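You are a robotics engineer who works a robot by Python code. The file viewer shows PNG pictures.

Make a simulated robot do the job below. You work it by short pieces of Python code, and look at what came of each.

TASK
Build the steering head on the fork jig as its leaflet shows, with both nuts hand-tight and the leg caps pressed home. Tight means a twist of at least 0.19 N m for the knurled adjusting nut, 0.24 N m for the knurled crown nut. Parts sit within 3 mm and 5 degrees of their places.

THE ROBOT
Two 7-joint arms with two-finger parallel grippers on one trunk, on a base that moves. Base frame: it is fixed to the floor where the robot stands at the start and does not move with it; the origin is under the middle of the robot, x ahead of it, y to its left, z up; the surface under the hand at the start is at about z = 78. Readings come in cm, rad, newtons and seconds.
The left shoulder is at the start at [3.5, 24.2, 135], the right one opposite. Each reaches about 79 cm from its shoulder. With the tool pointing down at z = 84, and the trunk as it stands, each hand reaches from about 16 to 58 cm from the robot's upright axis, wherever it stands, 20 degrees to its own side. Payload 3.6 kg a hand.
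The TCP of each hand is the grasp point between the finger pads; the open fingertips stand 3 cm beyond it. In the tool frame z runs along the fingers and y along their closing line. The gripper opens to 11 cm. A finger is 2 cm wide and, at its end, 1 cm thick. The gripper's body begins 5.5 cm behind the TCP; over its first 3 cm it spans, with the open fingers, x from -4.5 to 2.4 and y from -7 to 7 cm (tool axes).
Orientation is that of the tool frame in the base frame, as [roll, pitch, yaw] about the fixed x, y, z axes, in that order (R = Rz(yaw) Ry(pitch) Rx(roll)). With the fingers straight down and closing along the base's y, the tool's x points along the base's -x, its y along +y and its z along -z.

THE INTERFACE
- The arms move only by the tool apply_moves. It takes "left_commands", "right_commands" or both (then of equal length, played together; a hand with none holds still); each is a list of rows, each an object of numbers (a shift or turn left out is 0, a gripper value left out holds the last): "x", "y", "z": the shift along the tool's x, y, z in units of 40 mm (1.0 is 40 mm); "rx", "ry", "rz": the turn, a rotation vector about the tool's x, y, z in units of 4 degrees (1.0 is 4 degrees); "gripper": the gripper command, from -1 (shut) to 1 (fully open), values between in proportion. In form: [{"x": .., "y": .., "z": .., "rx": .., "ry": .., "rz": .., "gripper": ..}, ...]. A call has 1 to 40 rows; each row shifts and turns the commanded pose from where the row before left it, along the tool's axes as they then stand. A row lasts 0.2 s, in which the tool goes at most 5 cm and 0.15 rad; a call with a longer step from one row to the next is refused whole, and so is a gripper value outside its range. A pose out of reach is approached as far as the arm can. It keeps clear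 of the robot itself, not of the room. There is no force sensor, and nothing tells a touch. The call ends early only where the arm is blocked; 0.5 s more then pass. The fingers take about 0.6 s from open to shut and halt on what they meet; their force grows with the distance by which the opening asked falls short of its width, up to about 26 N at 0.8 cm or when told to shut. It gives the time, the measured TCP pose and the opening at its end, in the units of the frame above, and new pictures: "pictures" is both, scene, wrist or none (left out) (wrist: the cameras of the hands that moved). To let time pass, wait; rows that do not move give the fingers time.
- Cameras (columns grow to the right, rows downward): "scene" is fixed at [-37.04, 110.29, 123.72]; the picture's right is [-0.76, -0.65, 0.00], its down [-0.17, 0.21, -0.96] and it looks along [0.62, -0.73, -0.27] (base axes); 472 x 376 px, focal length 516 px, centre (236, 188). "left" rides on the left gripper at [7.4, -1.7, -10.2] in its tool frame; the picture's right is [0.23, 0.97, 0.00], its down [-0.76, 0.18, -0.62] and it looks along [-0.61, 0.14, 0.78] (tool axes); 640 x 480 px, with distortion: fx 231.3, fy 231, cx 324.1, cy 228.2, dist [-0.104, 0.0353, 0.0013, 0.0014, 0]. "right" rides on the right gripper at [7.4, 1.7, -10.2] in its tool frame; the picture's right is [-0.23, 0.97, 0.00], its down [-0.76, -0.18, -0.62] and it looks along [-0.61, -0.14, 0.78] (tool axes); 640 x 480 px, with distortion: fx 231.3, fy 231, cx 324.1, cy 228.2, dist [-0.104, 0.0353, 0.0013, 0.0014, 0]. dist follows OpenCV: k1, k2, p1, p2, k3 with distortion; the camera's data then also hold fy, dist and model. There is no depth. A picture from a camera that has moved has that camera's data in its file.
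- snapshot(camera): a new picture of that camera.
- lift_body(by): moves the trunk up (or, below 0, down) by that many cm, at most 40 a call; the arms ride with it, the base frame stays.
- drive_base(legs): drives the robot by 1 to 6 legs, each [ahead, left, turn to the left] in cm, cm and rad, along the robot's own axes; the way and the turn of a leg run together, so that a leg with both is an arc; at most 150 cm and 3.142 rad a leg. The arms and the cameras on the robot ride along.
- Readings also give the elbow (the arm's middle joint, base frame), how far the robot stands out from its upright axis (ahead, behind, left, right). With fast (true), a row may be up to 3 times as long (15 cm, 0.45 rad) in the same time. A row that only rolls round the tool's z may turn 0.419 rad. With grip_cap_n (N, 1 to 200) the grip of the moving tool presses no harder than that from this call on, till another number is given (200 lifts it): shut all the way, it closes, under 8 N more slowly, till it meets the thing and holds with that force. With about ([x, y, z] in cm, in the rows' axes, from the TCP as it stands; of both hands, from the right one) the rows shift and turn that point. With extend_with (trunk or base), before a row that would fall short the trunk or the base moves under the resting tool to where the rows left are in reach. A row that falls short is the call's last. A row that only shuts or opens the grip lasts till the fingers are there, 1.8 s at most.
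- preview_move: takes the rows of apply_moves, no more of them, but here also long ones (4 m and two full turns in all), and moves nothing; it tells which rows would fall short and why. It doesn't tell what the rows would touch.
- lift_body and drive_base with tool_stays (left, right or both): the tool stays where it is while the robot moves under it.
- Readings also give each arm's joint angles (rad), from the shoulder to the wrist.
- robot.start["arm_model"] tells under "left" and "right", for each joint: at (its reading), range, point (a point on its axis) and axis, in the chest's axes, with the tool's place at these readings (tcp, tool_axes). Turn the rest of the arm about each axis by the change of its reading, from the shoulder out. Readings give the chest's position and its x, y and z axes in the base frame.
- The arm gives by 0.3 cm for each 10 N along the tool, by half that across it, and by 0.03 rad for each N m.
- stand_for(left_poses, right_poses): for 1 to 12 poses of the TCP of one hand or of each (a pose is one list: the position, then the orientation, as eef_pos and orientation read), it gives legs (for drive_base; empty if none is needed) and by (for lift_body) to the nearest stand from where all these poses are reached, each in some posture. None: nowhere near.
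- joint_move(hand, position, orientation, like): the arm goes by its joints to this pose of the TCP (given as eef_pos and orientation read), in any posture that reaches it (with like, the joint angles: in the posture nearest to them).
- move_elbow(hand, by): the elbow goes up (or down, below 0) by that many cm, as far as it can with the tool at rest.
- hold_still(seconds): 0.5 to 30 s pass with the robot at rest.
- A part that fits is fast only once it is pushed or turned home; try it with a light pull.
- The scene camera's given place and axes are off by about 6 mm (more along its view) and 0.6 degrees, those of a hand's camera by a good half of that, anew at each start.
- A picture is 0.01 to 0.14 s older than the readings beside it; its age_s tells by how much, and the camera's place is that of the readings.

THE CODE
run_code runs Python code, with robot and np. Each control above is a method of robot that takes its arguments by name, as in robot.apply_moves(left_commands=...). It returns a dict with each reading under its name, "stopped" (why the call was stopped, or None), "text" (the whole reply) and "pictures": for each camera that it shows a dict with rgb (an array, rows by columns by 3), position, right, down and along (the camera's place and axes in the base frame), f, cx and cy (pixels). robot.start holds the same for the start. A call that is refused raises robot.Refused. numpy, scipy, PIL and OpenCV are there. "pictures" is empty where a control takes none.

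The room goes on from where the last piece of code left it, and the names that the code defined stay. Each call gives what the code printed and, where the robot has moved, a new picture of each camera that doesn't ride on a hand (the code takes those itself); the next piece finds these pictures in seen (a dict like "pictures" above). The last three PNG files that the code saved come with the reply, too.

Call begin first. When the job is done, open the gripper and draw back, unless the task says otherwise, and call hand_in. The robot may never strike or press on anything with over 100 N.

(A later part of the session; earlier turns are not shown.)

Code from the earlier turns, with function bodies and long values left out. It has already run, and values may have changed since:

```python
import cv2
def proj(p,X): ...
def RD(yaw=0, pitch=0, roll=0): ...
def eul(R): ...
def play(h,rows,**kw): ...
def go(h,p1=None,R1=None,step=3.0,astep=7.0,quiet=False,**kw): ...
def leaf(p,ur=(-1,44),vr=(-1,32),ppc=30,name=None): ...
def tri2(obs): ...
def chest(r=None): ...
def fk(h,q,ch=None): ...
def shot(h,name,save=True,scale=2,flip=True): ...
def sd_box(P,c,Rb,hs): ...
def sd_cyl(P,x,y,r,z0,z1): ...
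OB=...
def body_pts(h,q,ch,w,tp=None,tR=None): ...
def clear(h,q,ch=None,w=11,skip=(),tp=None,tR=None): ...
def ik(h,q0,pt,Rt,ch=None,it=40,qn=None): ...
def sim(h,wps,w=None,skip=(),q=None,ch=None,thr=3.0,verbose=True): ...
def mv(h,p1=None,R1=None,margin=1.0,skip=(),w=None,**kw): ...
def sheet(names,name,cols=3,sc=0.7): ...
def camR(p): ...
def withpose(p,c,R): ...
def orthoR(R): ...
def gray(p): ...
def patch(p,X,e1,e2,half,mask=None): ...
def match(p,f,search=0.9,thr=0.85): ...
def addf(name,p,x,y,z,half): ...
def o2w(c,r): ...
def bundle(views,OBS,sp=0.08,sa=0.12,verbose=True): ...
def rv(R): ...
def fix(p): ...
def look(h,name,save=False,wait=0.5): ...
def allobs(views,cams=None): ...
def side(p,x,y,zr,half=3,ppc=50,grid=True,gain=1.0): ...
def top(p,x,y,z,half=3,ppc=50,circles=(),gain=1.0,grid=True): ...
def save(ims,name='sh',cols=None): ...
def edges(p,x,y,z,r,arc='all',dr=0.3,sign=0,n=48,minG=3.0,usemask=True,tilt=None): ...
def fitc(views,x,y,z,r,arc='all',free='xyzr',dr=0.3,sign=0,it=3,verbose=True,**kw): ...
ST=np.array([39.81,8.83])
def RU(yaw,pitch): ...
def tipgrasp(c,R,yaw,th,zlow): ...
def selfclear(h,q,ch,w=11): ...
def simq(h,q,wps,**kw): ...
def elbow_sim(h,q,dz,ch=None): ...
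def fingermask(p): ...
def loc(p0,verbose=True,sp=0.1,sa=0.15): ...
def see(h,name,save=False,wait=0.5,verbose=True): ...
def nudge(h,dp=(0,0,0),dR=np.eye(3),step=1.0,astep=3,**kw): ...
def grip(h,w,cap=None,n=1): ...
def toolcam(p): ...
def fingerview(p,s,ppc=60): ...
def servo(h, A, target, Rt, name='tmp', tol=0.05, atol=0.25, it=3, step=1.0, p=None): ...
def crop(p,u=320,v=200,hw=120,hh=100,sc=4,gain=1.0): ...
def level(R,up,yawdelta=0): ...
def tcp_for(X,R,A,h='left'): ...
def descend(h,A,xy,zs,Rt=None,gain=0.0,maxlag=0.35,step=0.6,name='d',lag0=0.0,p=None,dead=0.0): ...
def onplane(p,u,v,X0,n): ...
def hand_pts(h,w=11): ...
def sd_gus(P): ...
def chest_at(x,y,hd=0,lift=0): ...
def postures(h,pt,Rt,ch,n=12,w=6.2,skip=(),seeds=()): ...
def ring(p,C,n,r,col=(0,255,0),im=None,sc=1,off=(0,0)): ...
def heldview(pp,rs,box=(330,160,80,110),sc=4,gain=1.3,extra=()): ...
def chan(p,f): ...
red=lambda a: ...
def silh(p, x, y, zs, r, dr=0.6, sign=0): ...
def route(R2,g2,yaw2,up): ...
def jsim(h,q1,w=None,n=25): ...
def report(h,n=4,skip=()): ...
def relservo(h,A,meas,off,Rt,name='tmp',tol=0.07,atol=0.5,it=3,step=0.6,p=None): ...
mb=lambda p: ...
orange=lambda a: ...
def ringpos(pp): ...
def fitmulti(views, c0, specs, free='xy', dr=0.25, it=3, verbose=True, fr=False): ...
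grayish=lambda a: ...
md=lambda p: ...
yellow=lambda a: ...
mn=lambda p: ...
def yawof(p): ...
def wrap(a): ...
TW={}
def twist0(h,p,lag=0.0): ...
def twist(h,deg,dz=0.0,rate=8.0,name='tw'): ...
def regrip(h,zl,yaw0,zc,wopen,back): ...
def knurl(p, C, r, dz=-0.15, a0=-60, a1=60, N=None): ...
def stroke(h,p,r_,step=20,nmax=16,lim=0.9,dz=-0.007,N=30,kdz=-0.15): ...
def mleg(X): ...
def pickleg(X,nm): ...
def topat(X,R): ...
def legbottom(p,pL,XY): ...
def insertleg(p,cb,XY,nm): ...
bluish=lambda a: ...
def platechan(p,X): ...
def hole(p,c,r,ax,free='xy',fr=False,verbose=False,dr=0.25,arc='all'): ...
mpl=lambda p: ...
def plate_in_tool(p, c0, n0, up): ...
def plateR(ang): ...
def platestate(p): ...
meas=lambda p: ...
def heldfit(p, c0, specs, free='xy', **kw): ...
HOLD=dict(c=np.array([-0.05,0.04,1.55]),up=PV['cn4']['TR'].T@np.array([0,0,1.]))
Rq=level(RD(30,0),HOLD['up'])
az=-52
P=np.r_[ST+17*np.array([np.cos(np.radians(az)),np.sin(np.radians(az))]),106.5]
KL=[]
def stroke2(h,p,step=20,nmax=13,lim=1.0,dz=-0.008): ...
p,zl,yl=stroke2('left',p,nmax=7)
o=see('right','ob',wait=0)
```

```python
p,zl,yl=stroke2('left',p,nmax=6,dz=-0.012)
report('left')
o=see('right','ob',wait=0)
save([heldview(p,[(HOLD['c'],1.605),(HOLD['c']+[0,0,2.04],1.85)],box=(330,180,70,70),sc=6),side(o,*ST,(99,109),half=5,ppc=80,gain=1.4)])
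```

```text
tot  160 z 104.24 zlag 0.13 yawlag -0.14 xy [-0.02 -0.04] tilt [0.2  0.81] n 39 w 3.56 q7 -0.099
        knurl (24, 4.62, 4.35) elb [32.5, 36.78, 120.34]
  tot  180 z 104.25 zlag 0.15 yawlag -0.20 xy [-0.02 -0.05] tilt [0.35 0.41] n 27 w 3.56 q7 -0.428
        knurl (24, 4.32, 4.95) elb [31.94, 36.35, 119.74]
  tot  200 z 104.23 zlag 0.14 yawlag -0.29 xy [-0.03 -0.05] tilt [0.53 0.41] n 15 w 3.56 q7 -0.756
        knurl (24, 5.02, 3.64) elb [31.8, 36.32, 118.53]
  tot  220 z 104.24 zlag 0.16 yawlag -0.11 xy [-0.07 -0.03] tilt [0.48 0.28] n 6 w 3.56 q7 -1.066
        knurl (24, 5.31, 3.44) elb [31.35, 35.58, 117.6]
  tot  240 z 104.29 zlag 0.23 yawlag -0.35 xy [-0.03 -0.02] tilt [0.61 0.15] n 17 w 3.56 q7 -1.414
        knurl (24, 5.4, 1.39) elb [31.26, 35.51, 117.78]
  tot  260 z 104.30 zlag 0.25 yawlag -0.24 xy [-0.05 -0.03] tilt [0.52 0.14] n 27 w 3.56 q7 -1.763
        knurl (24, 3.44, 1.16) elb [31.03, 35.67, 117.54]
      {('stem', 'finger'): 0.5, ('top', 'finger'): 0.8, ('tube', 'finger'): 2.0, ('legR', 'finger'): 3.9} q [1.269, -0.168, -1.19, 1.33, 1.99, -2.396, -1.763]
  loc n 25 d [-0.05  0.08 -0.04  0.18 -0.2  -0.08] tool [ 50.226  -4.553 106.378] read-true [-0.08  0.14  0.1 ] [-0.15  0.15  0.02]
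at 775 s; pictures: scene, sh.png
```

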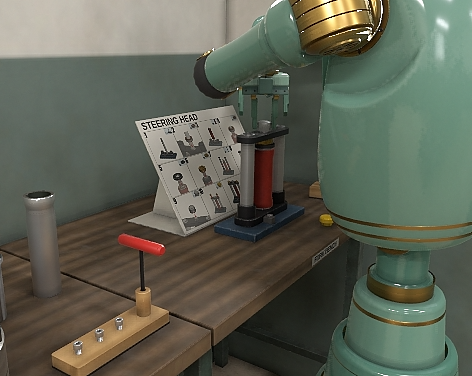

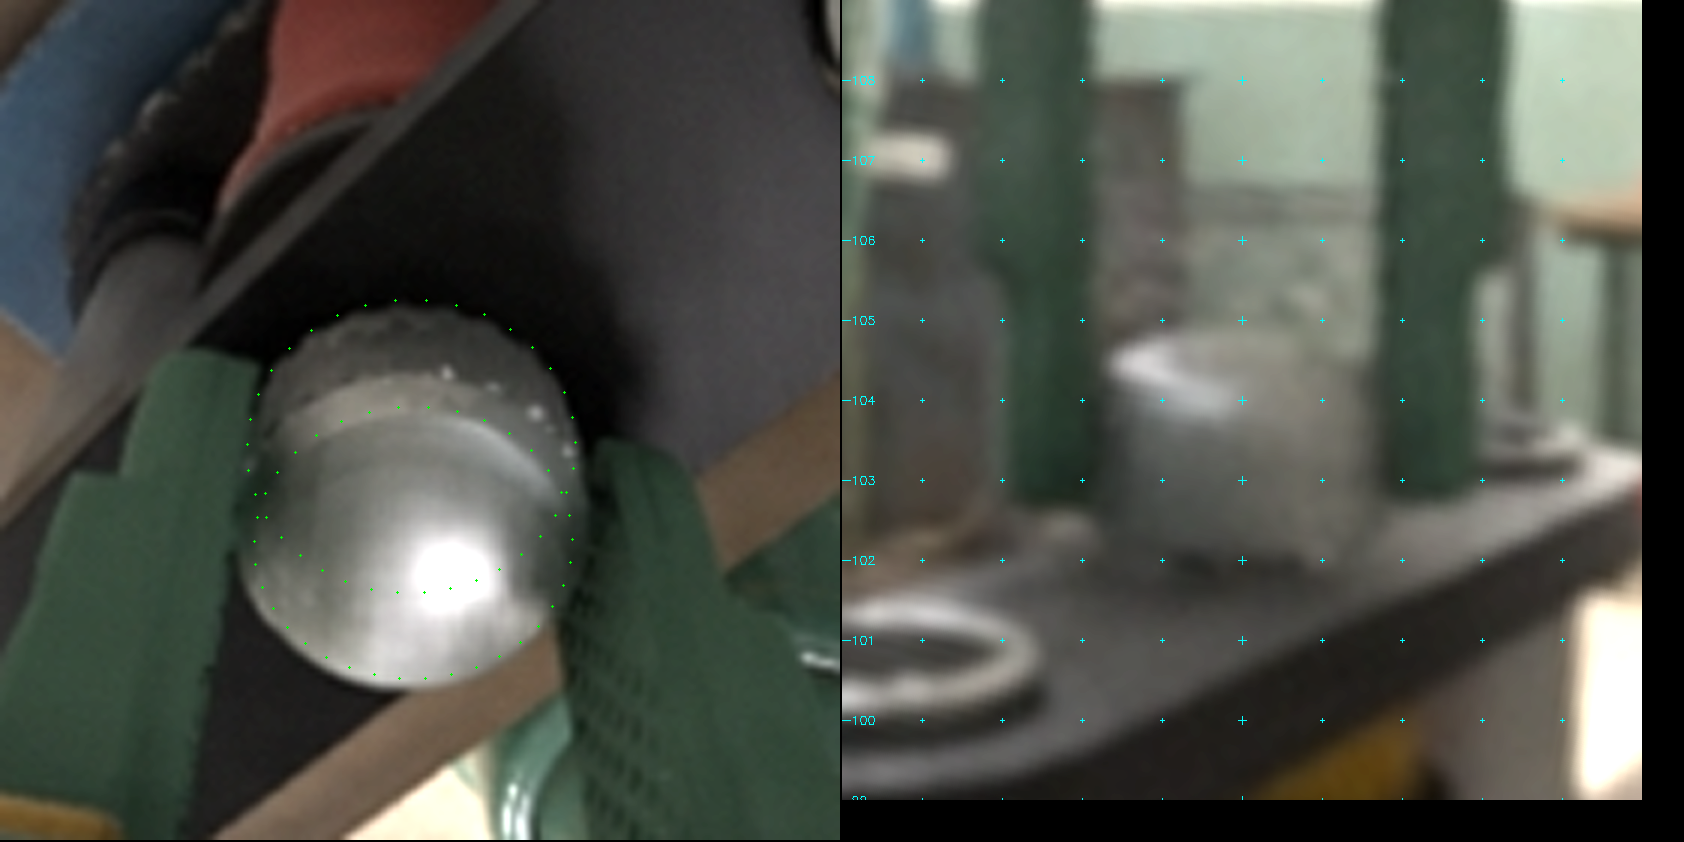

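```python
HOLD=dict(c=np.array([0.0,0.04,1.42]),up=np.array([0,0,-1.]))
p=regrip('left',0.2,30,104.27,5.4,260)
print(heldfit(p,HOLD['c'],[(0,1.605,'near',-1,None)]))
p,zl,yl=stroke2('left',p,nmax=13,dz=-0.012)
o=see('right','ob',wait=0)
save([heldview(p,[(HOLD['c'],1.605),(HOLD['c']+[0,0,2.04],1.85)],box=(330,180,70,70),sc=6),side(o,*ST,(99,109),half=5,ppc=80,gain=1.4)])
```

```text
left width 5.48 at [ 39.77   8.86 105.83]
  servo 0 n 26 err [-0.05  0.11 -0.31] ang [0.05 0.   0.18]
  servo 1 n 26 err [ 0.   -0.06 -0.05] ang [ 0.08 -0.03  0.21]
  servo 2 n 24 err [0.09 0.03 0.03] ang [ 0.09 -0.02 -0.28]
  servo 3 n 26 err [-0.04 -0.04  0.01] ang [0.1  0.   0.25]
left width 3.51 at [ 39.8    8.9  105.56]
[ 0.02   0.028 -1.42   1.605] n 13 mad 0.007
[-0.02   0.028  1.42   1.605]
  tot  280 z 104.24 zlag 0.02 yawlag 0.16 xy [0.07 0.06] tilt [0.13 0.11] n 9 w 3.51 q7 2.08
        knurl (24, 5.1, 9.8) elb [33.22, 36.37, 130.42]
  tot  300 z 104.26 zlag 0.06 yawlag 0.30 xy [0.09 0.01] tilt [0.19 0.15] n 3 w 3.51 q7 1.768
        knurl (24, 5.41, 9.31) elb [33.27, 36.62, 129.19]
  tot  320 z 104.19 zlag 0.00 yawlag -0.08 xy [ 0.11 -0.02] tilt [0.18 0.07] n 17 w 3.51 q7 1.443
        knurl (24, 4.55, 9.06) elb [33.1, 36.92, 128.23]
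  tot  340 z 104.17 zlag -0.01 yawlag 0.02 xy [ 0.11 -0.07] tilt [ 0.17 -0.01] n 32 w 3.51 q7 1.127
        knurl (24, 4.02, 6.18) elb [32.96, 36.85, 126.91]
  tot  360 z 104.14 zlag -0.03 yawlag 0.07 xy [ 0.04 -0.11] tilt [ 0.08 -0.06] n 39 w 3.51 q7 0.808
        knurl (24, 2.74, 7.43) elb [33.12, 36.95, 125.57]
  tot  380 z 104.14 zlag -0.02 yawlag 0.24 xy [ 0.01 -0.1 ] tilt [ 0.09 -0.04] n 42 w 3.51 q7 0.49
        knurl (24, 2.06, 7.3) elb [33.09, 36.87, 124.61]
  tot  400 z 104.12 zlag -0.02 yawlag 0.25 xy [-0.01 -0.1 ] tilt [ 0.1  -0.04] n 55 w 3.51 q7 0.168
        knurl (24, 0.98, 7.0) elb [32.75, 37.03, 123.79]
  tot  420 z 104.09 zlag -0.04 yawlag 0.07 xy [-0.05 -0.07] tilt [0.14 0.02] n 40 w 3.51 q7 -0.161
        knurl (24, -2.2, 2.84) elb [33.0, 36.57, 122.9]
  tot  440 z 104.11 zlag -0.01 yawlag 0.07 xy [-0.05 -0.08] tilt [ 0.22 -0.12] n 27 w 3.51 q7 -0.483
        knurl (24, -2.76, 5.43) elb [32.41, 36.72, 121.65]
  tot  460 z 104.14 zlag 0.03 yawlag 0.09 xy [-0.08 -0.06] tilt [ 0.22 -0.2 ] n 16 w 3.51 q7 -0.798
        knurl (24, -3.85, 4.54) elb [32.2, 36.71, 120.43]
  tot  480 z 104.11 zlag 0.01 yawlag 0.20 xy [-0.08 -0.03] tilt [ 0.13 -0.18] n 6 w 3.49 q7 -1.121
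        knurl (24, 6.84, 1.88) elb [31.88, 36.42, 119.54]
  tot  500 z 104.15 zlag 0.07 yawlag -0.04 xy [-0.08  0.  ] tilt [ 0.29 -0.25] n 15 w 3.5 q7 -1.452
        knurl (24, 6.6, 4.17) elb [31.69, 35.91, 118.57]
  tot  520 z 104.16 zlag 0.08 yawlag -0.14 xy [-0.07  0.02] tilt [ 0.17 -0.21] n 26 w 3.5 q7 -1.766
        knurl (24, 6.12, 4.57) elb [31.11, 35.61, 117.66]
  loc n 25 d [-0.04  0.07 -0.05  0.19 -0.2  -0.07] tool [ 50.204  -4.545 106.378] read-true [-0.01  0.05  0.12] [-0.11  0.1  -0.07]
at 808 s; pictures: scene, sh.png
```

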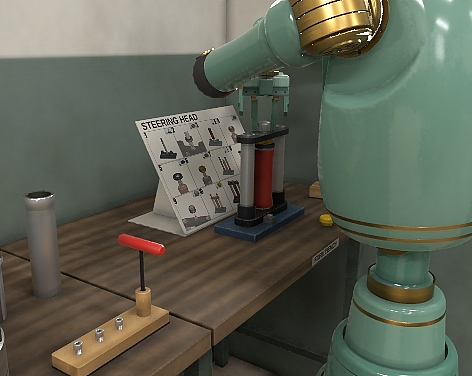

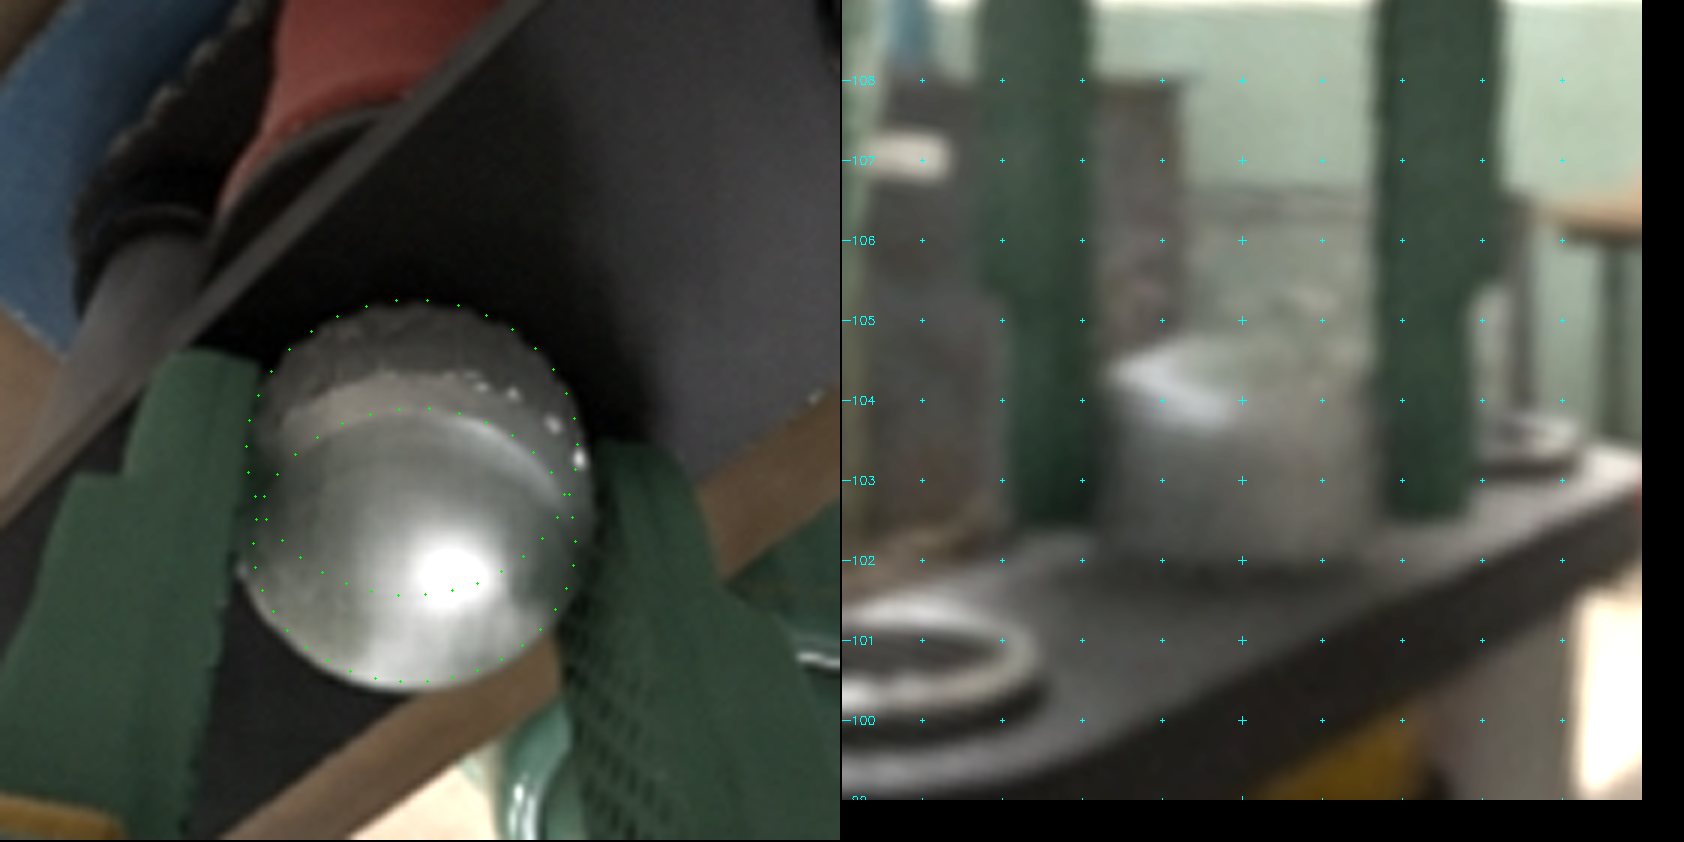

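```python
p=regrip('left',0.05,30,104.16,5.4,260)
p,zl,yl=stroke2('left',p,nmax=13,dz=-0.012)
o=see('right','ob',wait=0)
save([heldview(p,[(HOLD['c'],1.605),(HOLD['c']+[0,0,2.04],1.85)],box=(330,180,70,70),sc=6),side(o,*ST,(99,109),half=5,ppc=80,gain=1.4)])
```

```text
left width 5.42 at [ 39.78   8.9  105.74]
  servo 0 n 27 err [-0.03 -0.02 -0.15] ang [ 0.08 -0.02 -0.  ]
  servo 1 n 28 err [-0.04 -0.14  0.04] ang [ 0.04 -0.09  0.07]
  servo 2 n 26 err [0.08 0.01 0.02] ang [ 0.08 -0.    0.07]
  servo 3 n 25 err [-0.04  0.12 -0.04] ang [ 0.05 -0.03  0.07]
left width 3.56 at [ 39.65   8.83 105.53]
  tot  540 z 104.11 zlag -0.02 yawlag 0.44 xy [0.02 0.06] tilt [-0.16 -0.15] n 8 w 3.56 q7 2.084
        knurl (24, -1.77, 3.81) elb [32.88, 36.25, 130.64]
  tot  560 z 104.15 zlag 0.03 yawlag 0.46 xy [0.07 0.  ] tilt [ 0.01 -0.15] n 3 w 3.56 q7 1.768
        knurl (24, -2.42, 4.07) elb [32.81, 36.57, 129.56]
  tot  580 z 104.08 zlag -0.02 yawlag 0.39 xy [0.06 0.02] tilt [ 0.14 -0.26] n 16 w 3.56 q7 1.45
        knurl (24, -1.0, 3.47) elb [32.95, 36.74, 128.55]
  tot  600 z 104.06 zlag -0.03 yawlag 0.30 xy [ 0.06 -0.01] tilt [-0.02 -0.25] n 31 w 3.56 q7 1.133
        knurl (24, -2.03, 1.24) elb [33.31, 36.77, 127.18]
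  tot  620 z 104.05 zlag -0.03 yawlag 0.19 xy [ 0.04 -0.06] tilt [ 0.06 -0.52] n 40 w 3.56 q7 0.808
        knurl (24, 4.87, 1.65) elb [33.06, 36.48, 126.12]
  tot  640 z 104.04 zlag -0.03 yawlag 0.38 xy [ 0.01 -0.06] tilt [-0.08 -0.24] n 42 w 3.56 q7 0.49
        knurl (24, 5.61, 4.7) elb [32.97, 36.93, 124.83]
  tot  660 z 104.01 zlag -0.05 yawlag 0.46 xy [-0.   -0.07] tilt [-0.13 -0.31] n 55 w 3.56 q7 0.169
        knurl (24, 5.17, 6.92) elb [32.88, 36.98, 124.15]
  tot  680 z 104.00 zlag -0.05 yawlag 0.32 xy [-0.01 -0.05] tilt [-0.13 -0.29] n 40 w 3.56 q7 -0.141
        knurl (24, 2.22, 2.23) elb [32.81, 36.66, 122.4]
  tot  700 z 104.00 zlag -0.03 yawlag 0.30 xy [-0.03 -0.04] tilt [-0.15 -0.24] n 28 w 3.56 q7 -0.466
        knurl (24, -0.68, 3.71) elb [32.8, 36.45, 121.43]
  tot  720 z 104.02 zlag 0.00 yawlag 0.10 xy [-0.02 -0.06] tilt [ 0.18 -0.25] n 16 w 3.56 q7 -0.798
        knurl (24, -1.19, 3.3) elb [32.42, 36.33, 120.48]
  tot  740 z 104.11 zlag 0.10 yawlag 0.30 xy [-0.02 -0.07] tilt [ 0.22 -0.32] n 7 w 3.56 q7 -1.121
        knurl (24, 0.55, 3.22) elb [31.94, 36.26, 119.73]
  tot  760 z 104.07 zlag 0.07 yawlag 0.29 xy [-0.03 -0.02] tilt [ 0.19 -0.24] n 15 w 3.56 q7 -1.445
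        knurl (24, 1.68, 4.01) elb [31.7, 35.89, 118.9]
  tot  780 z 104.08 zlag 0.09 yawlag 0.29 xy [-0.02 -0.04] tilt [ 0.24 -0.34] n 26 w 3.56 q7 -1.77
        knurl (24, 1.78, 2.81) elb [31.39, 35.53, 117.53]
  loc n 25 d [ 0.07 -0.01 -0.06  0.26 -0.27 -0.06] tool [ 50.191  -4.471 106.398] read-true [-0.01 -0.11  0.02] [-0.1   0.19  0.03]
at 839 s; pictures: scene, sh.png
```

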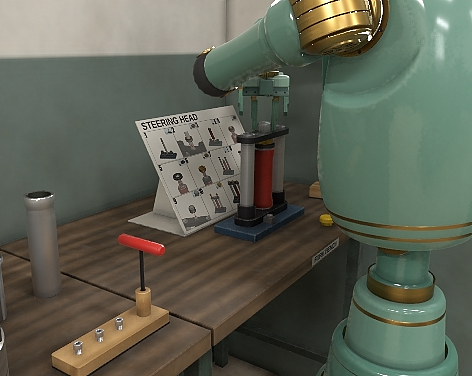

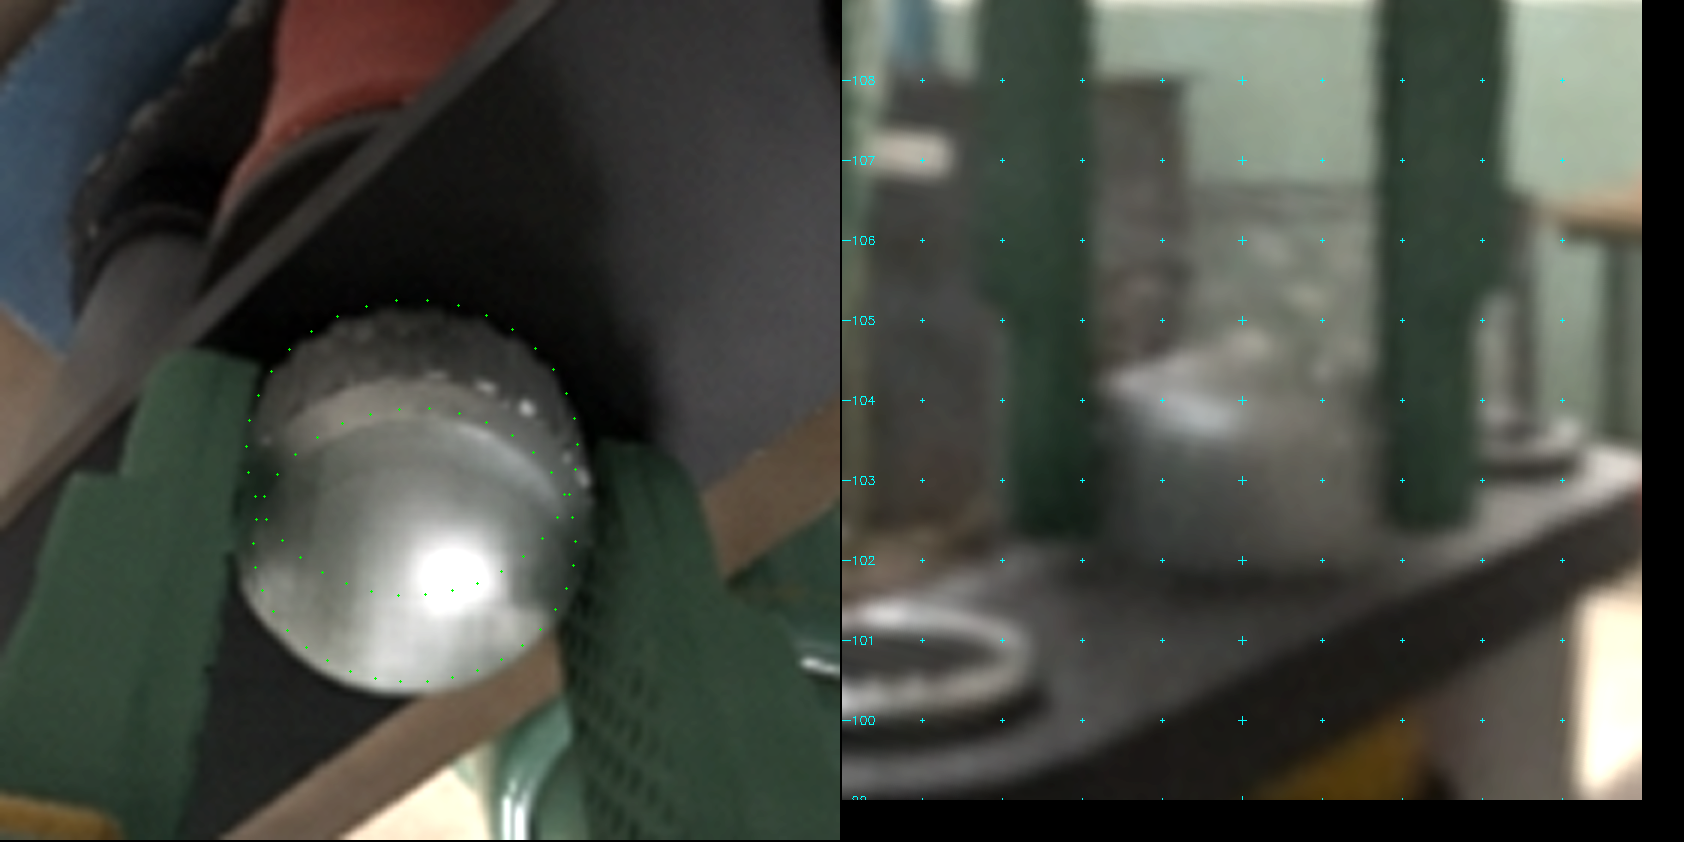

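```python
p=regrip('left',0.05,30,104.05,5.4,260)
p,zl,yl=stroke2('left',p,nmax=13,dz=-0.010,lim=0.85)
o=see('right','ob',wait=0)
save([heldview(p,[(HOLD['c'],1.605),(HOLD['c']+[0,0,2.04],1.85)],box=(330,180,70,70),sc=6),side(o,*ST,(99,109),half=5,ppc=80,gain=1.4)])
```

```text
left width 5.45 at [ 39.89   8.65 105.66]
  servo 0 n 27 err [-0.12  0.14 -0.28] ang [-0.25  0.01 -0.33]
  servo 1 n 25 err [0.04 0.01 0.09] ang [-0.23  0.03  0.18]
  servo 2 n 25 err [ 0.08  0.03 -0.02] ang [0.1  0.32 0.16]
  servo 3 n 24 err [-0.09 -0.04  0.02] ang [ 0.41 -0.15 -0.32]
left width 3.52 at [ 39.87   8.88 105.26]
  tot  800 z 103.99 zlag 0.02 yawlag 0.02 xy [0.1  0.05] tilt [0.25 0.02] n 9 w 3.52 q7 2.072
        knurl (24, -1.01, 14.13) elb [33.06, 36.5, 130.69]
  tot  820 z 103.98 zlag 0.02 yawlag -0.20 xy [ 0.18 -0.01] tilt [ 0.29 -0.02] n 3 w 3.52 q7 1.758
        knurl (24, -0.45, 17.23) elb [33.22, 36.56, 129.18]
  tot  840 z 103.97 zlag 0.01 yawlag -0.02 xy [ 0.19 -0.04] tilt [0.41 0.04] n 15 w 3.52 q7 1.443
        knurl (24, -1.13, 18.67) elb [33.24, 36.6, 128.28]
  tot  860 z 103.93 zlag -0.02 yawlag -0.23 xy [ 0.12 -0.09] tilt [0.2  0.02] n 30 w 3.52 q7 1.124
        knurl (24, -1.66, 13.9) elb [32.97, 36.84, 127.22]
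  tot  880 z 103.91 zlag -0.02 yawlag -0.08 xy [ 0.06 -0.13] tilt [-0.    0.28] n 39 w 3.52 q7 0.806
        knurl (24, -2.21, 10.54) elb [33.35, 36.97, 125.93]
  tot  900 z 103.91 zlag -0.02 yawlag -0.18 xy [ 0.02 -0.13] tilt [0.22 0.55] n 42 w 3.52 q7 0.48
        knurl (24, -3.28, 11.73) elb [33.08, 37.2, 124.76]
  tot  920 z 103.89 zlag -0.02 yawlag -0.34 xy [-0.03 -0.13] tilt [0.33 0.45] n 56 w 3.52 q7 0.155
        knurl (24, -4.16, 11.47) elb [33.12, 37.23, 123.36]
  tot  940 z 103.87 zlag -0.03 yawlag -0.19 xy [-0.05 -0.09] tilt [0.56 0.48] n 39 w 3.52 q7 -0.161
        knurl (24, -6.98, 4.49) elb [32.89, 37.24, 122.42]
  tot  960 z 103.84 zlag -0.05 yawlag -0.22 xy [-0.06 -0.08] tilt [0.5  0.31] n 25 w 3.52 q7 -0.485
        knurl (24, 5.95, 2.9) elb [32.71, 36.94, 121.43]
  tot  980 z 103.88 zlag 0.00 yawlag -0.32 xy [-0.06 -0.06] tilt [0.51 0.2 ] n 15 w 3.52 q7 -0.812
        knurl (24, 5.11, 5.1) elb [32.38, 36.7, 120.55]
  tot 1000 z 103.91 zlag 0.04 yawlag -0.34 xy [-0.1   0.01] tilt [0.59 0.12] n 4 w 3.52 q7 -1.129
        knurl (24, 6.59, 2.5) elb [32.17, 36.35, 119.47]
  tot 1020 z 103.94 zlag 0.08 yawlag -0.15 xy [-0.1   0.03] tilt [ 0.54 -0.05] n 15 w 3.52 q7 -1.452
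        knurl (24, -4.83, 2.25) elb [31.58, 36.4, 118.62]
  tot 1040 z 103.94 zlag 0.09 yawlag -0.02 xy [-0.08  0.04] tilt [ 0.36 -0.05] n 25 w 3.52 q7 -1.775
        knurl (24, -1.64, 6.84) elb [31.13, 35.85, 117.86]
  loc n 24 d [-0.01 -0.09 -0.05  0.21 -0.08 -0.15] tool [ 50.225  -4.581 106.363] read-true [-0.01  0.01  0.16] [-0.17  0.14  0.08]
at 872 s; pictures: scene, sh.png
```

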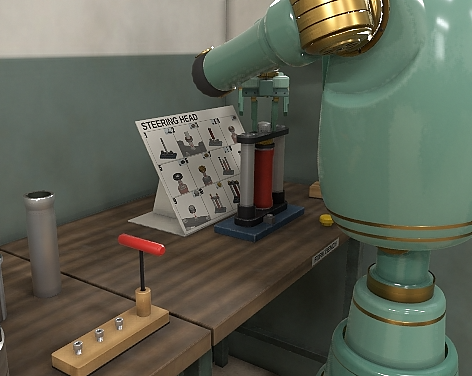

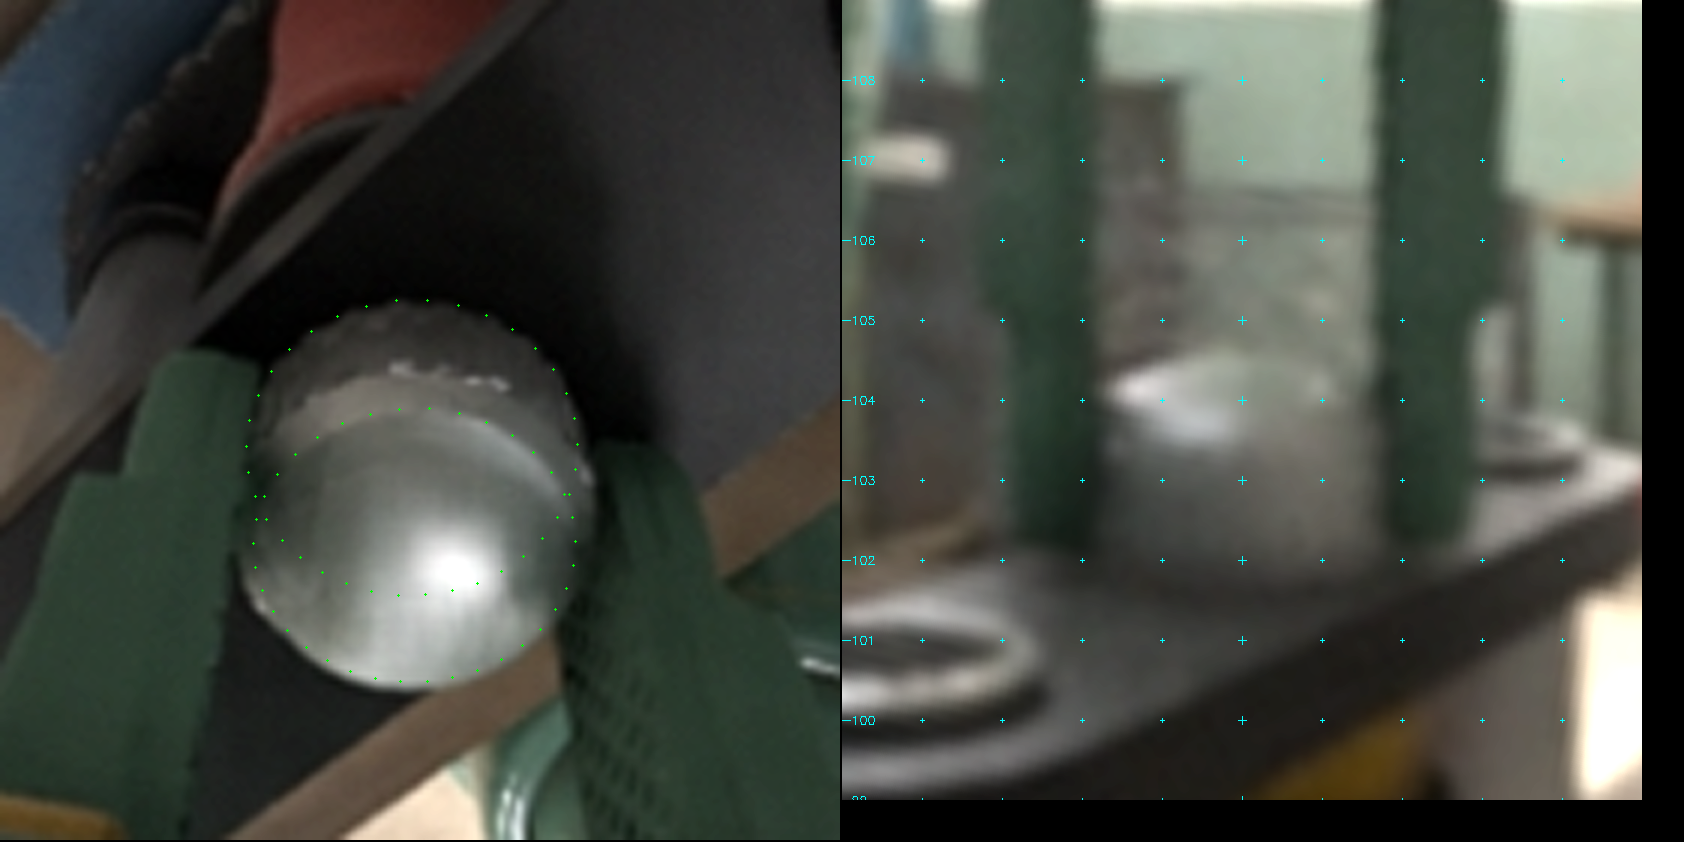

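```python
p=regrip('left',0.05,30,104.0,5.4,260)
print(knurl(p,HOLD['c'],1.85,dz=-0.6,N=24)); KL=[(TW['tot'],p)]
p,zl,yl=stroke2('left',p,step=5,nmax=14,dz=-0.002,lim=1.3)
def unroll(p,C,r=1.85,a0=-80,a1=80,z0=-0.3,z1=-2.0):
    q=toolcam(p); A,D=np.meshgrid(np.radians(np.arange(a0,a1,0.2)),np.arange(z0,z1,-0.02))
    X=np.stack([C[0]+r*np.cos(A),C[1]+r*np.sin(A),C[2]-D],-1); uv=proj(q,X).astype(np.float32)
    return np.clip(cv2.remap(p['rgb'],uv[...,0],uv[...,1],cv2.INTER_CUBIC)*2.0,0,255).astype(np.uint8)
save([unroll(pp,HOLD['c']) for t,pp in KL],cols=1)
```

```text
left width 5.4 at [ 39.77   8.88 105.29]
  servo 0 n 24 err [-0.05 -0.04 -0.07] ang [ 0.25 -0.32 -0.08]
  servo 1 n 26 err [ 0.01 -0.02  0.07] ang [-0.04  0.13 -0.06]
  servo 2 n 26 err [ 0.01 -0.1  -0.08] ang [-0.03  0.14 -0.02]
  servo 3 n 24 err [0.06 0.13 0.  ] ang [-0.07  0.03 -0.04]
left width 3.56 at [ 39.71   8.77 105.31]
(24, 4.01, 2.64)
  tot 1045 z 104.01 zlag -0.02 yawlag 0.31 xy [-0.08 -0.02] tilt [ 0.34 -0.1 ] n 19 w 3.56 q7 2.32
        knurl (24, 3.82, 3.15) elb [32.7, 36.07, 131.27]
  tot 1050 z 104.04 zlag 0.01 yawlag 0.14 xy [-0.07 -0.  ] tilt [ 0.51 -0.09] n 15 w 3.56 q7 2.239
        knurl (24, 4.01, 2.49) elb [33.15, 36.08, 131.1]
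  tot 1055 z 104.04 zlag 0.01 yawlag -0.05 xy [-0.04 -0.  ] tilt [ 0.51 -0.05] n 10 w 3.56 q7 2.159
        knurl (24, 3.76, 2.19) elb [32.98, 36.08, 130.67]
  tot 1060 z 104.01 zlag -0.02 yawlag 0.23 xy [-0.07  0.03] tilt [0.45 0.01] n 9 w 3.56 q7 2.084
        knurl (24, 3.24, 3.75) elb [33.19, 36.19, 130.63]
  tot 1065 z 104.01 zlag -0.02 yawlag 0.06 xy [-0.03  0.02] tilt [ 0.51 -0.03] n 8 w 3.56 q7 2.004
        knurl (24, 4.44, 2.94) elb [33.03, 36.53, 129.95]
  tot 1070 z 103.96 zlag -0.06 yawlag 0.42 xy [-0.05  0.03] tilt [0.43 0.03] n 3 w 3.56 q7 1.93
        knurl (24, 4.2, 2.73) elb [33.22, 36.37, 129.83]
  tot 1075 z 103.99 zlag -0.03 yawlag 0.32 xy [-0.03  0.04] tilt [0.17 0.01] n 1 w 3.56 q7 1.854
        knurl (24, 3.85, 2.0) elb [33.08, 36.25, 129.39]
  tot 1080 z 103.77 zlag -0.25 yawlag 0.43 xy [-0.06  0.04] tilt [ 0.29 -0.08] n 2 w 3.56 q7 1.775
        knurl (24, 3.84, 2.41) elb [33.34, 36.3, 129.19]
  tot 1085 z 103.99 zlag -0.03 yawlag 0.43 xy [-0.02  0.04] tilt [ 0.49 -0.15] n 6 w 3.56 q7 1.693
        knurl (24, 5.58, 1.89) elb [32.97, 36.73, 128.85]
  tot 1090 z 104.02 zlag 0.01 yawlag 0.29 xy [0.   0.08] tilt [ 0.4 -0. ] n 8 w 3.56 q7 1.616
        knurl (24, 5.35, 2.05) elb [33.17, 36.61, 128.46]
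  tot 1095 z 103.97 zlag -0.04 yawlag 0.58 xy [ 0.06 -0.01] tilt [-0.01 -0.02] n 11 w 3.56 q7 1.541
        knurl (24, -1.12, 6.42) elb [33.18, 36.55, 128.05]
  tot 1100 z 103.99 zlag -0.02 yawlag 0.33 xy [0.09 0.  ] tilt [ 0.09 -0.06] n 16 w 3.52 q7 1.459
        knurl (24, -5.48, 5.81) elb [33.05, 36.88, 127.86]
  tot 1105 z 103.97 zlag -0.04 yawlag 0.43 xy [0.07 0.01] tilt [0.3  0.02] n 18 w 3.51 q7 1.377
        knurl (24, 5.41, 6.61) elb [33.06, 36.91, 127.67]
  tot 1110 z 103.96 zlag -0.04 yawlag 0.54 xy [0.07 0.01] tilt [ 0.28 -0.06] n 21 w 3.51 q7 1.302
        knurl (24, 4.48, 5.16) elb [33.34, 36.82, 127.2]
at 899 s; pictures: scene, sh.png
```

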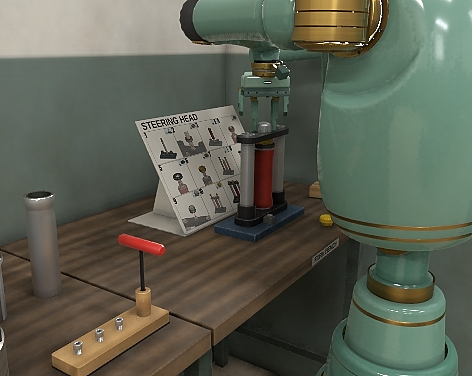

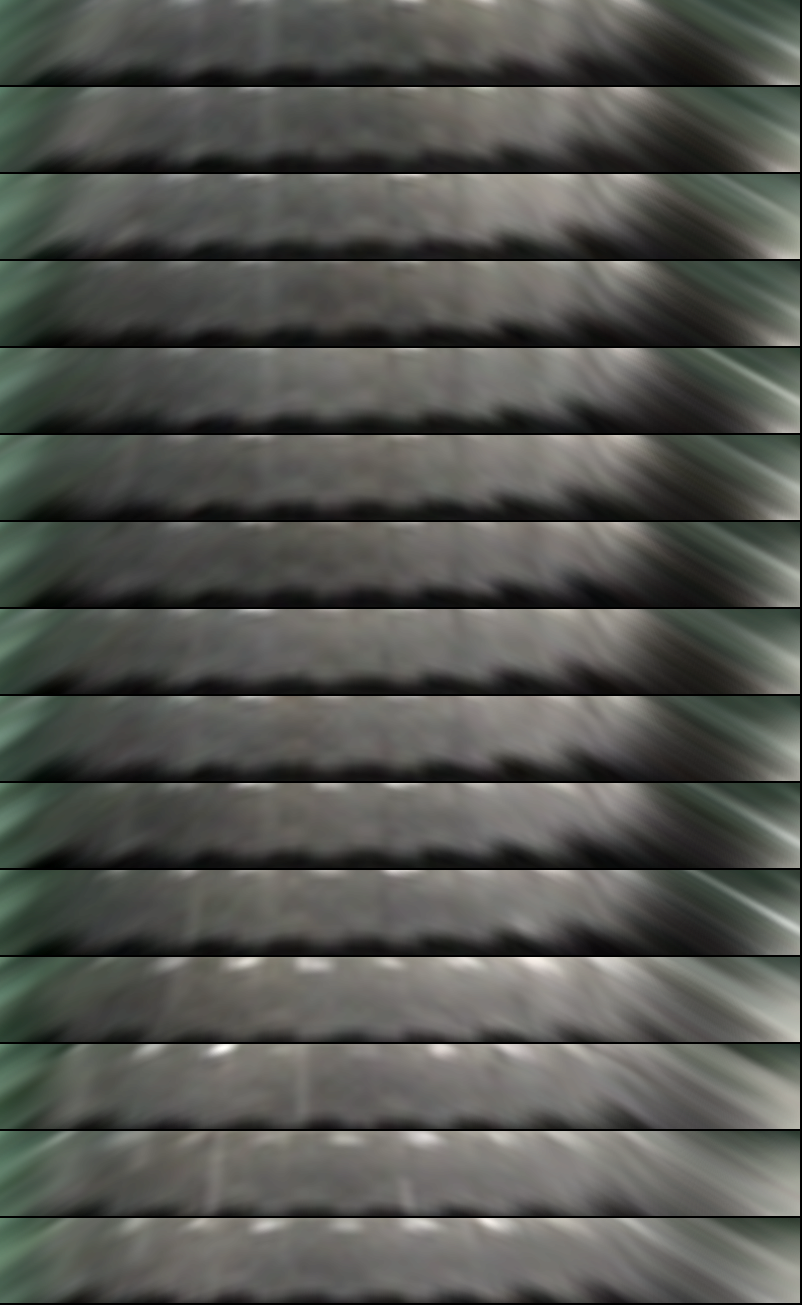

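```python
def kphase(p,C=None):
    # find the nut's centre in the hand, then the phase of the teeth along its lower outline
    c=heldfit(p,HOLD['c'],[(0,1.605,'near',-1,None)],verbose=False)[:3]
    q=toolcam(p); A=np.radians(np.arange(-50,50,0.5)); D=np.arange(-1.4,-2.6,-0.02)
    AA,DD=np.meshgrid(A,D); X=np.stack([c[0]+1.85*np.cos(AA),c[1]+1.85*np.sin(AA),c[2]-DD],-1); uv=proj(q,X).astype(np.float32)
    g=cv2.remap(gray(p),uv[...,0],uv[...,1],cv2.INTER_CUBIC); g=(g-g[-8:].mean(0))/np.maximum(g[:8].mean(0)-g[-8:].mean(0),5)
    from scipy.ndimage import gaussian_filter1d
    prof=g.sum(0)*0.02; prof=(prof-gaussian_filter1d(prof,14))*np.hanning(len(A)); F=(prof*np.exp(-24j*A)).sum()
    return round(float(-np.degrees(np.angle(F))/24),2),round(float(abs(F)),2),c[:2].round(2)
for t,pp in KL: print(t,kphase(pp),pp['w'])
KL=[(TW['tot'],p)]
for i in range(14):
    p,zl,yl,r=twist('left',3,dz=0,rate=1.5); KL.append((TW['tot'],p)); print('        ',kphase(p))
    if r['stopped'] or yl>2: break
save([unroll(pp,HOLD['c'],z1=-2.2) for t,pp in KL],cols=1)
```

```text
1040 (3.42, 0.45, array([-0.11,  0.02])) 3.56
1045 (3.03, 0.44, array([-0.11,  0.03])) 3.56
1050 (2.68, 0.42, array([-0.11,  0.04])) 3.56
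1055 (2.32, 0.39, array([-0.1 ,  0.04])) 3.56
1060 (2.48, 0.5, array([-0.1 ,  0.04])) 3.56
1065 (1.76, 0.53, array([-0.09,  0.05])) 3.56
1070 (1.6, 0.51, array([-0.09,  0.05])) 3.56
1075 (2.01, 0.45, array([-0.09,  0.05])) 3.56
1080 (1.41, 0.48, array([-0.09,  0.06])) 3.56
1085 (0.98, 0.46, array([-0.08,  0.06])) 3.56
1090 (0.64, 0.51, array([-0.07,  0.06])) 3.56
1095 (-2.84, 0.55, array([-0.  ,  0.05])) 3.56
1100 (7.29, 0.47, array([0.  , 0.05])) 3.52
1105 (3.88, 0.52, array([0.02, 0.06])) 3.51
1110 (3.03, 0.68, array([0.01, 0.07])) 3.51
  tot 1113 z 103.97 zlag -0.03 yawlag 0.51 xy [0.08 0.  ] tilt [ 0.35 -0.14] n 23 w 3.51 q7 1.251
         (3.05, 0.56, array([0.01, 0.07]))
  tot 1116 z 103.95 zlag -0.05 yawlag 0.47 xy [ 0.05 -0.02] tilt [ 0.29 -0.25] n 25 w 3.51 q7 1.204
         (2.67, 0.48, array([0.  , 0.07]))
  tot 1119 z 103.95 zlag -0.06 yawlag 0.61 xy [ 0.07 -0.01] tilt [ 0.28 -0.27] n 27 w 3.51 q7 1.159
         (2.19, 0.57, array([-0.  ,  0.07]))
  tot 1122 z 103.95 zlag -0.06 yawlag 0.57 xy [ 0.05 -0.01] tilt [ 0.26 -0.27] n 31 w 3.51 q7 1.11
         (2.05, 0.5, array([-0.  ,  0.07]))
  tot 1125 z 103.96 zlag -0.05 yawlag 0.77 xy [ 0.06 -0.01] tilt [ 0.29 -0.26] n 29 w 3.51 q7 1.065
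         (0.93, 0.57, array([-0.  ,  0.08]))
  tot 1128 z 103.95 zlag -0.06 yawlag 0.62 xy [ 0.04 -0.03] tilt [ 0.27 -0.3 ] n 29 w 3.51 q7 1.014
         (1.22, 0.59, array([-0.01,  0.08]))
  tot 1131 z 103.95 zlag -0.06 yawlag 0.56 xy [ 0.03 -0.02] tilt [ 0.08 -0.02] n 33 w 3.51 q7 0.967
         (0.47, 0.57, array([-0.02,  0.08]))
  tot 1134 z 103.95 zlag -0.05 yawlag 0.71 xy [ 0.05 -0.03] tilt [ 0.14 -0.05] n 35 w 3.51 q7 0.92
         (1.08, 0.54, array([-0.02,  0.07]))
  tot 1137 z 103.95 zlag -0.06 yawlag 0.67 xy [ 0.04 -0.03] tilt [ 0.18 -0.17] n 37 w 3.51 q7 0.869
         (0.19, 0.59, array([-0.01,  0.08]))
  tot 1140 z 103.96 zlag -0.05 yawlag 0.72 xy [ 0.04 -0.03] tilt [ 0.22 -0.17] n 40 w 3.51 q7 0.822
         (0.14, 0.54, array([-0.01,  0.07]))
  tot 1143 z 103.94 zlag -0.07 yawlag 0.58 xy [ 0.04 -0.07] tilt [ 0.18 -0.25] n 39 w 3.5 q7 0.771
         (-2.11, 0.63, array([0.04, 0.08]))
  tot 1146 z 103.93 zlag -0.07 yawlag 0.41 xy [ 0.03 -0.08] tilt [ 0.2  -0.29] n 40 w 3.54 q7 0.719
         (-4.31, 0.73, array([0.05, 0.07]))
  tot 1149 z 103.96 zlag -0.04 yawlag 0.48 xy [ 0.04 -0.08] tilt [0.1  0.06] n 39 w 3.6 q7 0.674
         (-7.06, 0.69, array([0.05, 0.07]))
  tot 1152 z 103.97 zlag -0.04 yawlag 0.42 xy [ 0.02 -0.06] tilt [0.14 0.02] n 42 w 3.54 q7 0.623
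         (4.44, 0.55, array([0.04, 0.07]))
at 915 s; pictures: scene, sh.png
```

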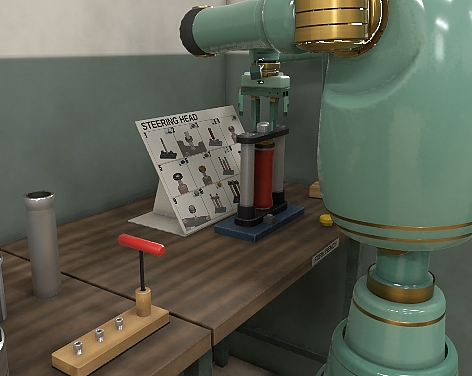

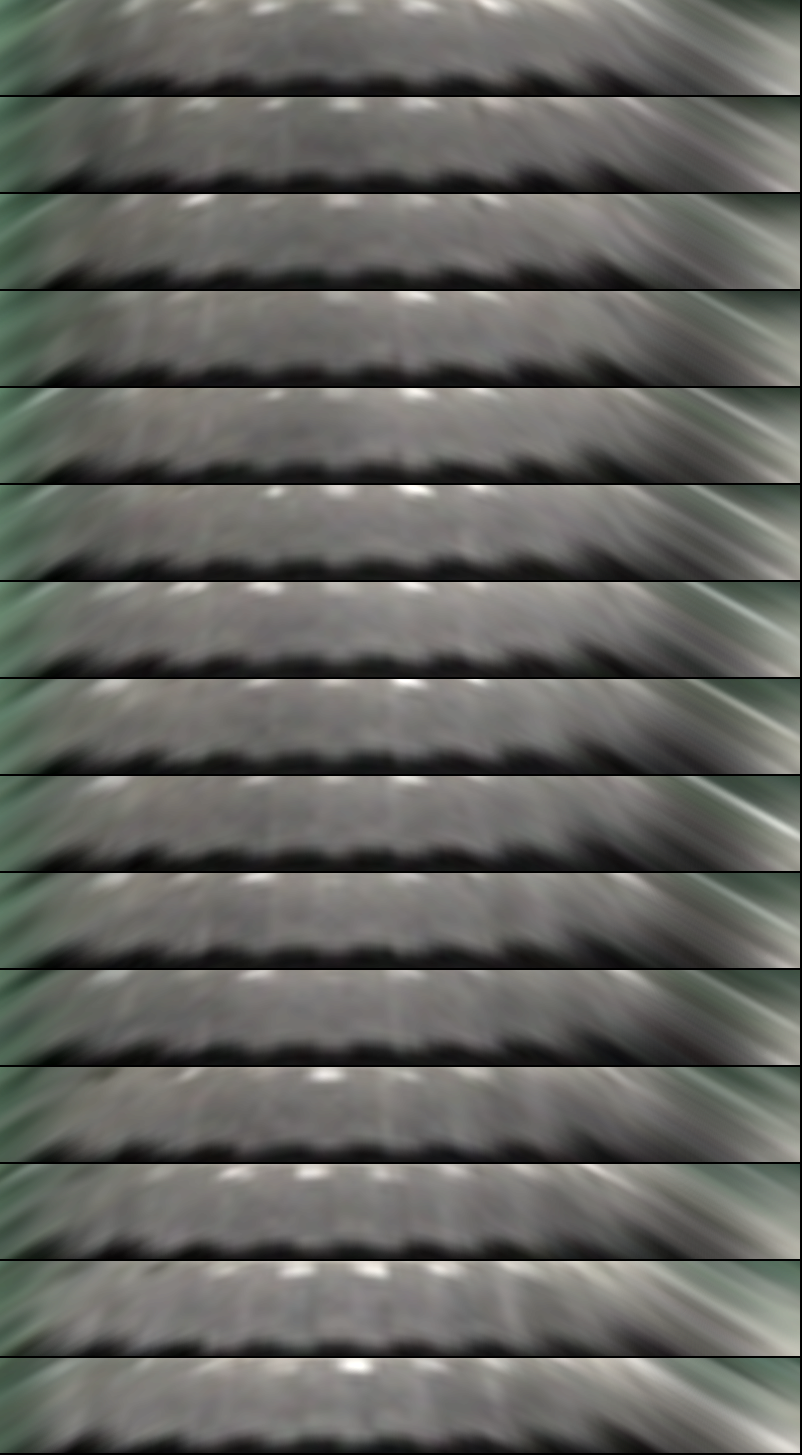

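```python
KL=[(TW['tot'],p)]; ph0=kphase(p)[0]; adv=0
def tighten(n,step=3):
    global p,ph0,adv
    for i in range(n):
        p,zl,yl,r=twist('left',step,dz=0,rate=1.5); KL.append((TW['tot'],p)); k=kphase(p); d=(k[0]-ph0+step/2+7.5)%15-7.5-step/2; ph0=k[0]; adv+=step+d
        print('        ',k,'nut moved %.1f, in all %.1f'%(step+d,adv))
        if r['stopped'] or yl>2: break
tighten(16)
save([unroll(pp,HOLD['c'],z1=-2.2) for t,pp in KL],cols=1)
```

```text
tot 1155 z 103.97 zlag -0.03 yawlag 0.29 xy [ 0.02 -0.05] tilt [ 0.21 -0.01] n 43 w 3.53 q7 0.572
         (1.15, 0.67, array([0.05, 0.07])) nut moved -0.3, in all -0.3
  tot 1158 z 103.97 zlag -0.04 yawlag 0.15 xy [ 0.01 -0.07] tilt [ 0.23 -0.07] n 43 w 3.54 q7 0.522
         (-1.85, 0.72, array([0.08, 0.07])) nut moved 0.0, in all -0.3
  tot 1161 z 103.97 zlag -0.04 yawlag 0.25 xy [0.02 0.  ] tilt [ 0.24 -0.16] n 42 w 3.51 q7 0.476
         (-5.12, 0.64, array([0.02, 0.07])) nut moved -0.3, in all -0.6
  tot 1164 z 103.97 zlag -0.03 yawlag 0.66 xy [ 0.01 -0.04] tilt [ 0.11 -0.25] n 43 w 3.51 q7 0.436
         (7.48, 0.48, array([0.08, 0.08])) nut moved 0.6, in all 0.0
  tot 1167 z 103.97 zlag -0.04 yawlag 0.56 xy [ 0.02 -0.08] tilt [ 0.17 -0.32] n 43 w 3.54 q7 0.386
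         (4.36, 0.57, array([0.08, 0.06])) nut moved -0.1, in all -0.1
  tot 1170 z 103.98 zlag -0.03 yawlag 0.40 xy [ 0.   -0.04] tilt [-0.    0.04] n 47 w 3.54 q7 0.335
         (1.28, 0.63, array([0.06, 0.07])) nut moved -0.1, in all -0.2
  tot 1173 z 103.98 zlag -0.02 yawlag 0.51 xy [ 0.   -0.05] tilt [ 0.11 -0.05] n 51 w 3.57 q7 0.286
         (-1.23, 0.73, array([0.07, 0.06])) nut moved 0.5, in all 0.3
  tot 1176 z 103.98 zlag -0.03 yawlag 0.45 xy [0.02 0.  ] tilt [ 0.12 -0.03] n 57 w 3.56 q7 0.237
         (-4.57, 0.68, array([0.03, 0.06])) nut moved -0.3, in all -0.0
  tot 1179 z 103.97 zlag -0.04 yawlag 0.16 xy [0.04 0.05] tilt [ 0.05 -0.07] n 55 w 3.55 q7 0.185
         (3.01, 0.09, array([0.23, 0.24])) nut moved -4.4, in all -4.4
  tot 1182 z 103.97 zlag -0.04 yawlag 0.10 xy [ 0.02 -0.02] tilt [ 0.1  -0.25] n 54 w 3.5 q7 0.136
         (4.97, 0.78, array([0.03, 0.04])) nut moved 5.0, in all 0.5
  tot 1185 z 103.95 zlag -0.06 yawlag 0.35 xy [ 0.02 -0.03] tilt [0.19 0.01] n 52 w 3.51 q7 0.087
         (-3.2, 0.08, array([0.21, 0.23])) nut moved -5.2, in all -4.6
  tot 1188 z 103.94 zlag -0.06 yawlag 0.55 xy [ 0.   -0.07] tilt [ 0.22 -0.02] n 51 w 3.51 q7 0.045
         (-0.33, 0.71, array([0.07, 0.04])) nut moved 5.9, in all 1.2
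  tot 1191 z 103.93 zlag -0.07 yawlag 0.66 xy [ 0.01 -0.06] tilt [ 0.29 -0.02] n 49 w 3.53 q7 -0.005
         (-5.26, 0.62, array([0.12, 0.1 ])) nut moved -1.9, in all -0.7
  tot 1194 z 103.94 zlag -0.07 yawlag 0.63 xy [ 0.02 -0.05] tilt [ 0.35 -0.09] n 45 w 3.57 q7 -0.054
         (6.89, 0.52, array([0.12, 0.1 ])) nut moved 0.1, in all -0.5
  tot 1197 z 103.92 zlag -0.09 yawlag 0.49 xy [ 0.01 -0.03] tilt [ 0.32 -0.08] n 43 w 3.55 q7 -0.105
         (-3.3, 0.85, array([-0.14, -0.18])) nut moved 7.8, in all 7.3
  tot 1200 z 103.90 zlag -0.11 yawlag 0.41 xy [ 0.02 -0.02] tilt [ 0.32 -0.07] n 40 w 3.59 q7 -0.155
Traceback (most recent call last):
  File "code146", line 3, in kphase
    c=heldfit(p,HOLD['c'],[(0,1.605,'near',-1,None)],verbose=False)[:3]
      ~~~~~~~^^^^^^^^^^^^^^^^^^^^^^^^^^^^^^^^^^^^^^^^^^^^^^^^^^^^^^
  File "code135", line 6, in heldfit
    par=fitmulti([q],Fm@np.array(c0,float),specs,free=free,**kw); par[:3]=Fm@par[:3]; return par
  File "code90", line 15, in fitmulti
    s=least_squares(res,par[fi],loss='cauchy',f_scale=0.03); par[fi]=s.x
  File "code90", line 14, in res
    return np.concatenate([np.linalg.norm((c+d*((q[2]+dz-c[2])/d[:,2])[:,None])[:,:2]-q[:2],axis=1)-q[3+j] for c,d,dz,j in D])
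           ~~~~~~~~~~~~~~^^^^^^^^^^^^^^^^^^^^^^^^^^^^^^^^^^^^^^^^^^^^^^^^^^^^^^^^^^^^^^^^^^^^^^^^^^^^^^^^^^^^^^^^^^^^^^^^^^^^^
ValueError: need at least one array to concatenate
at 934 s; pictures: scene
```

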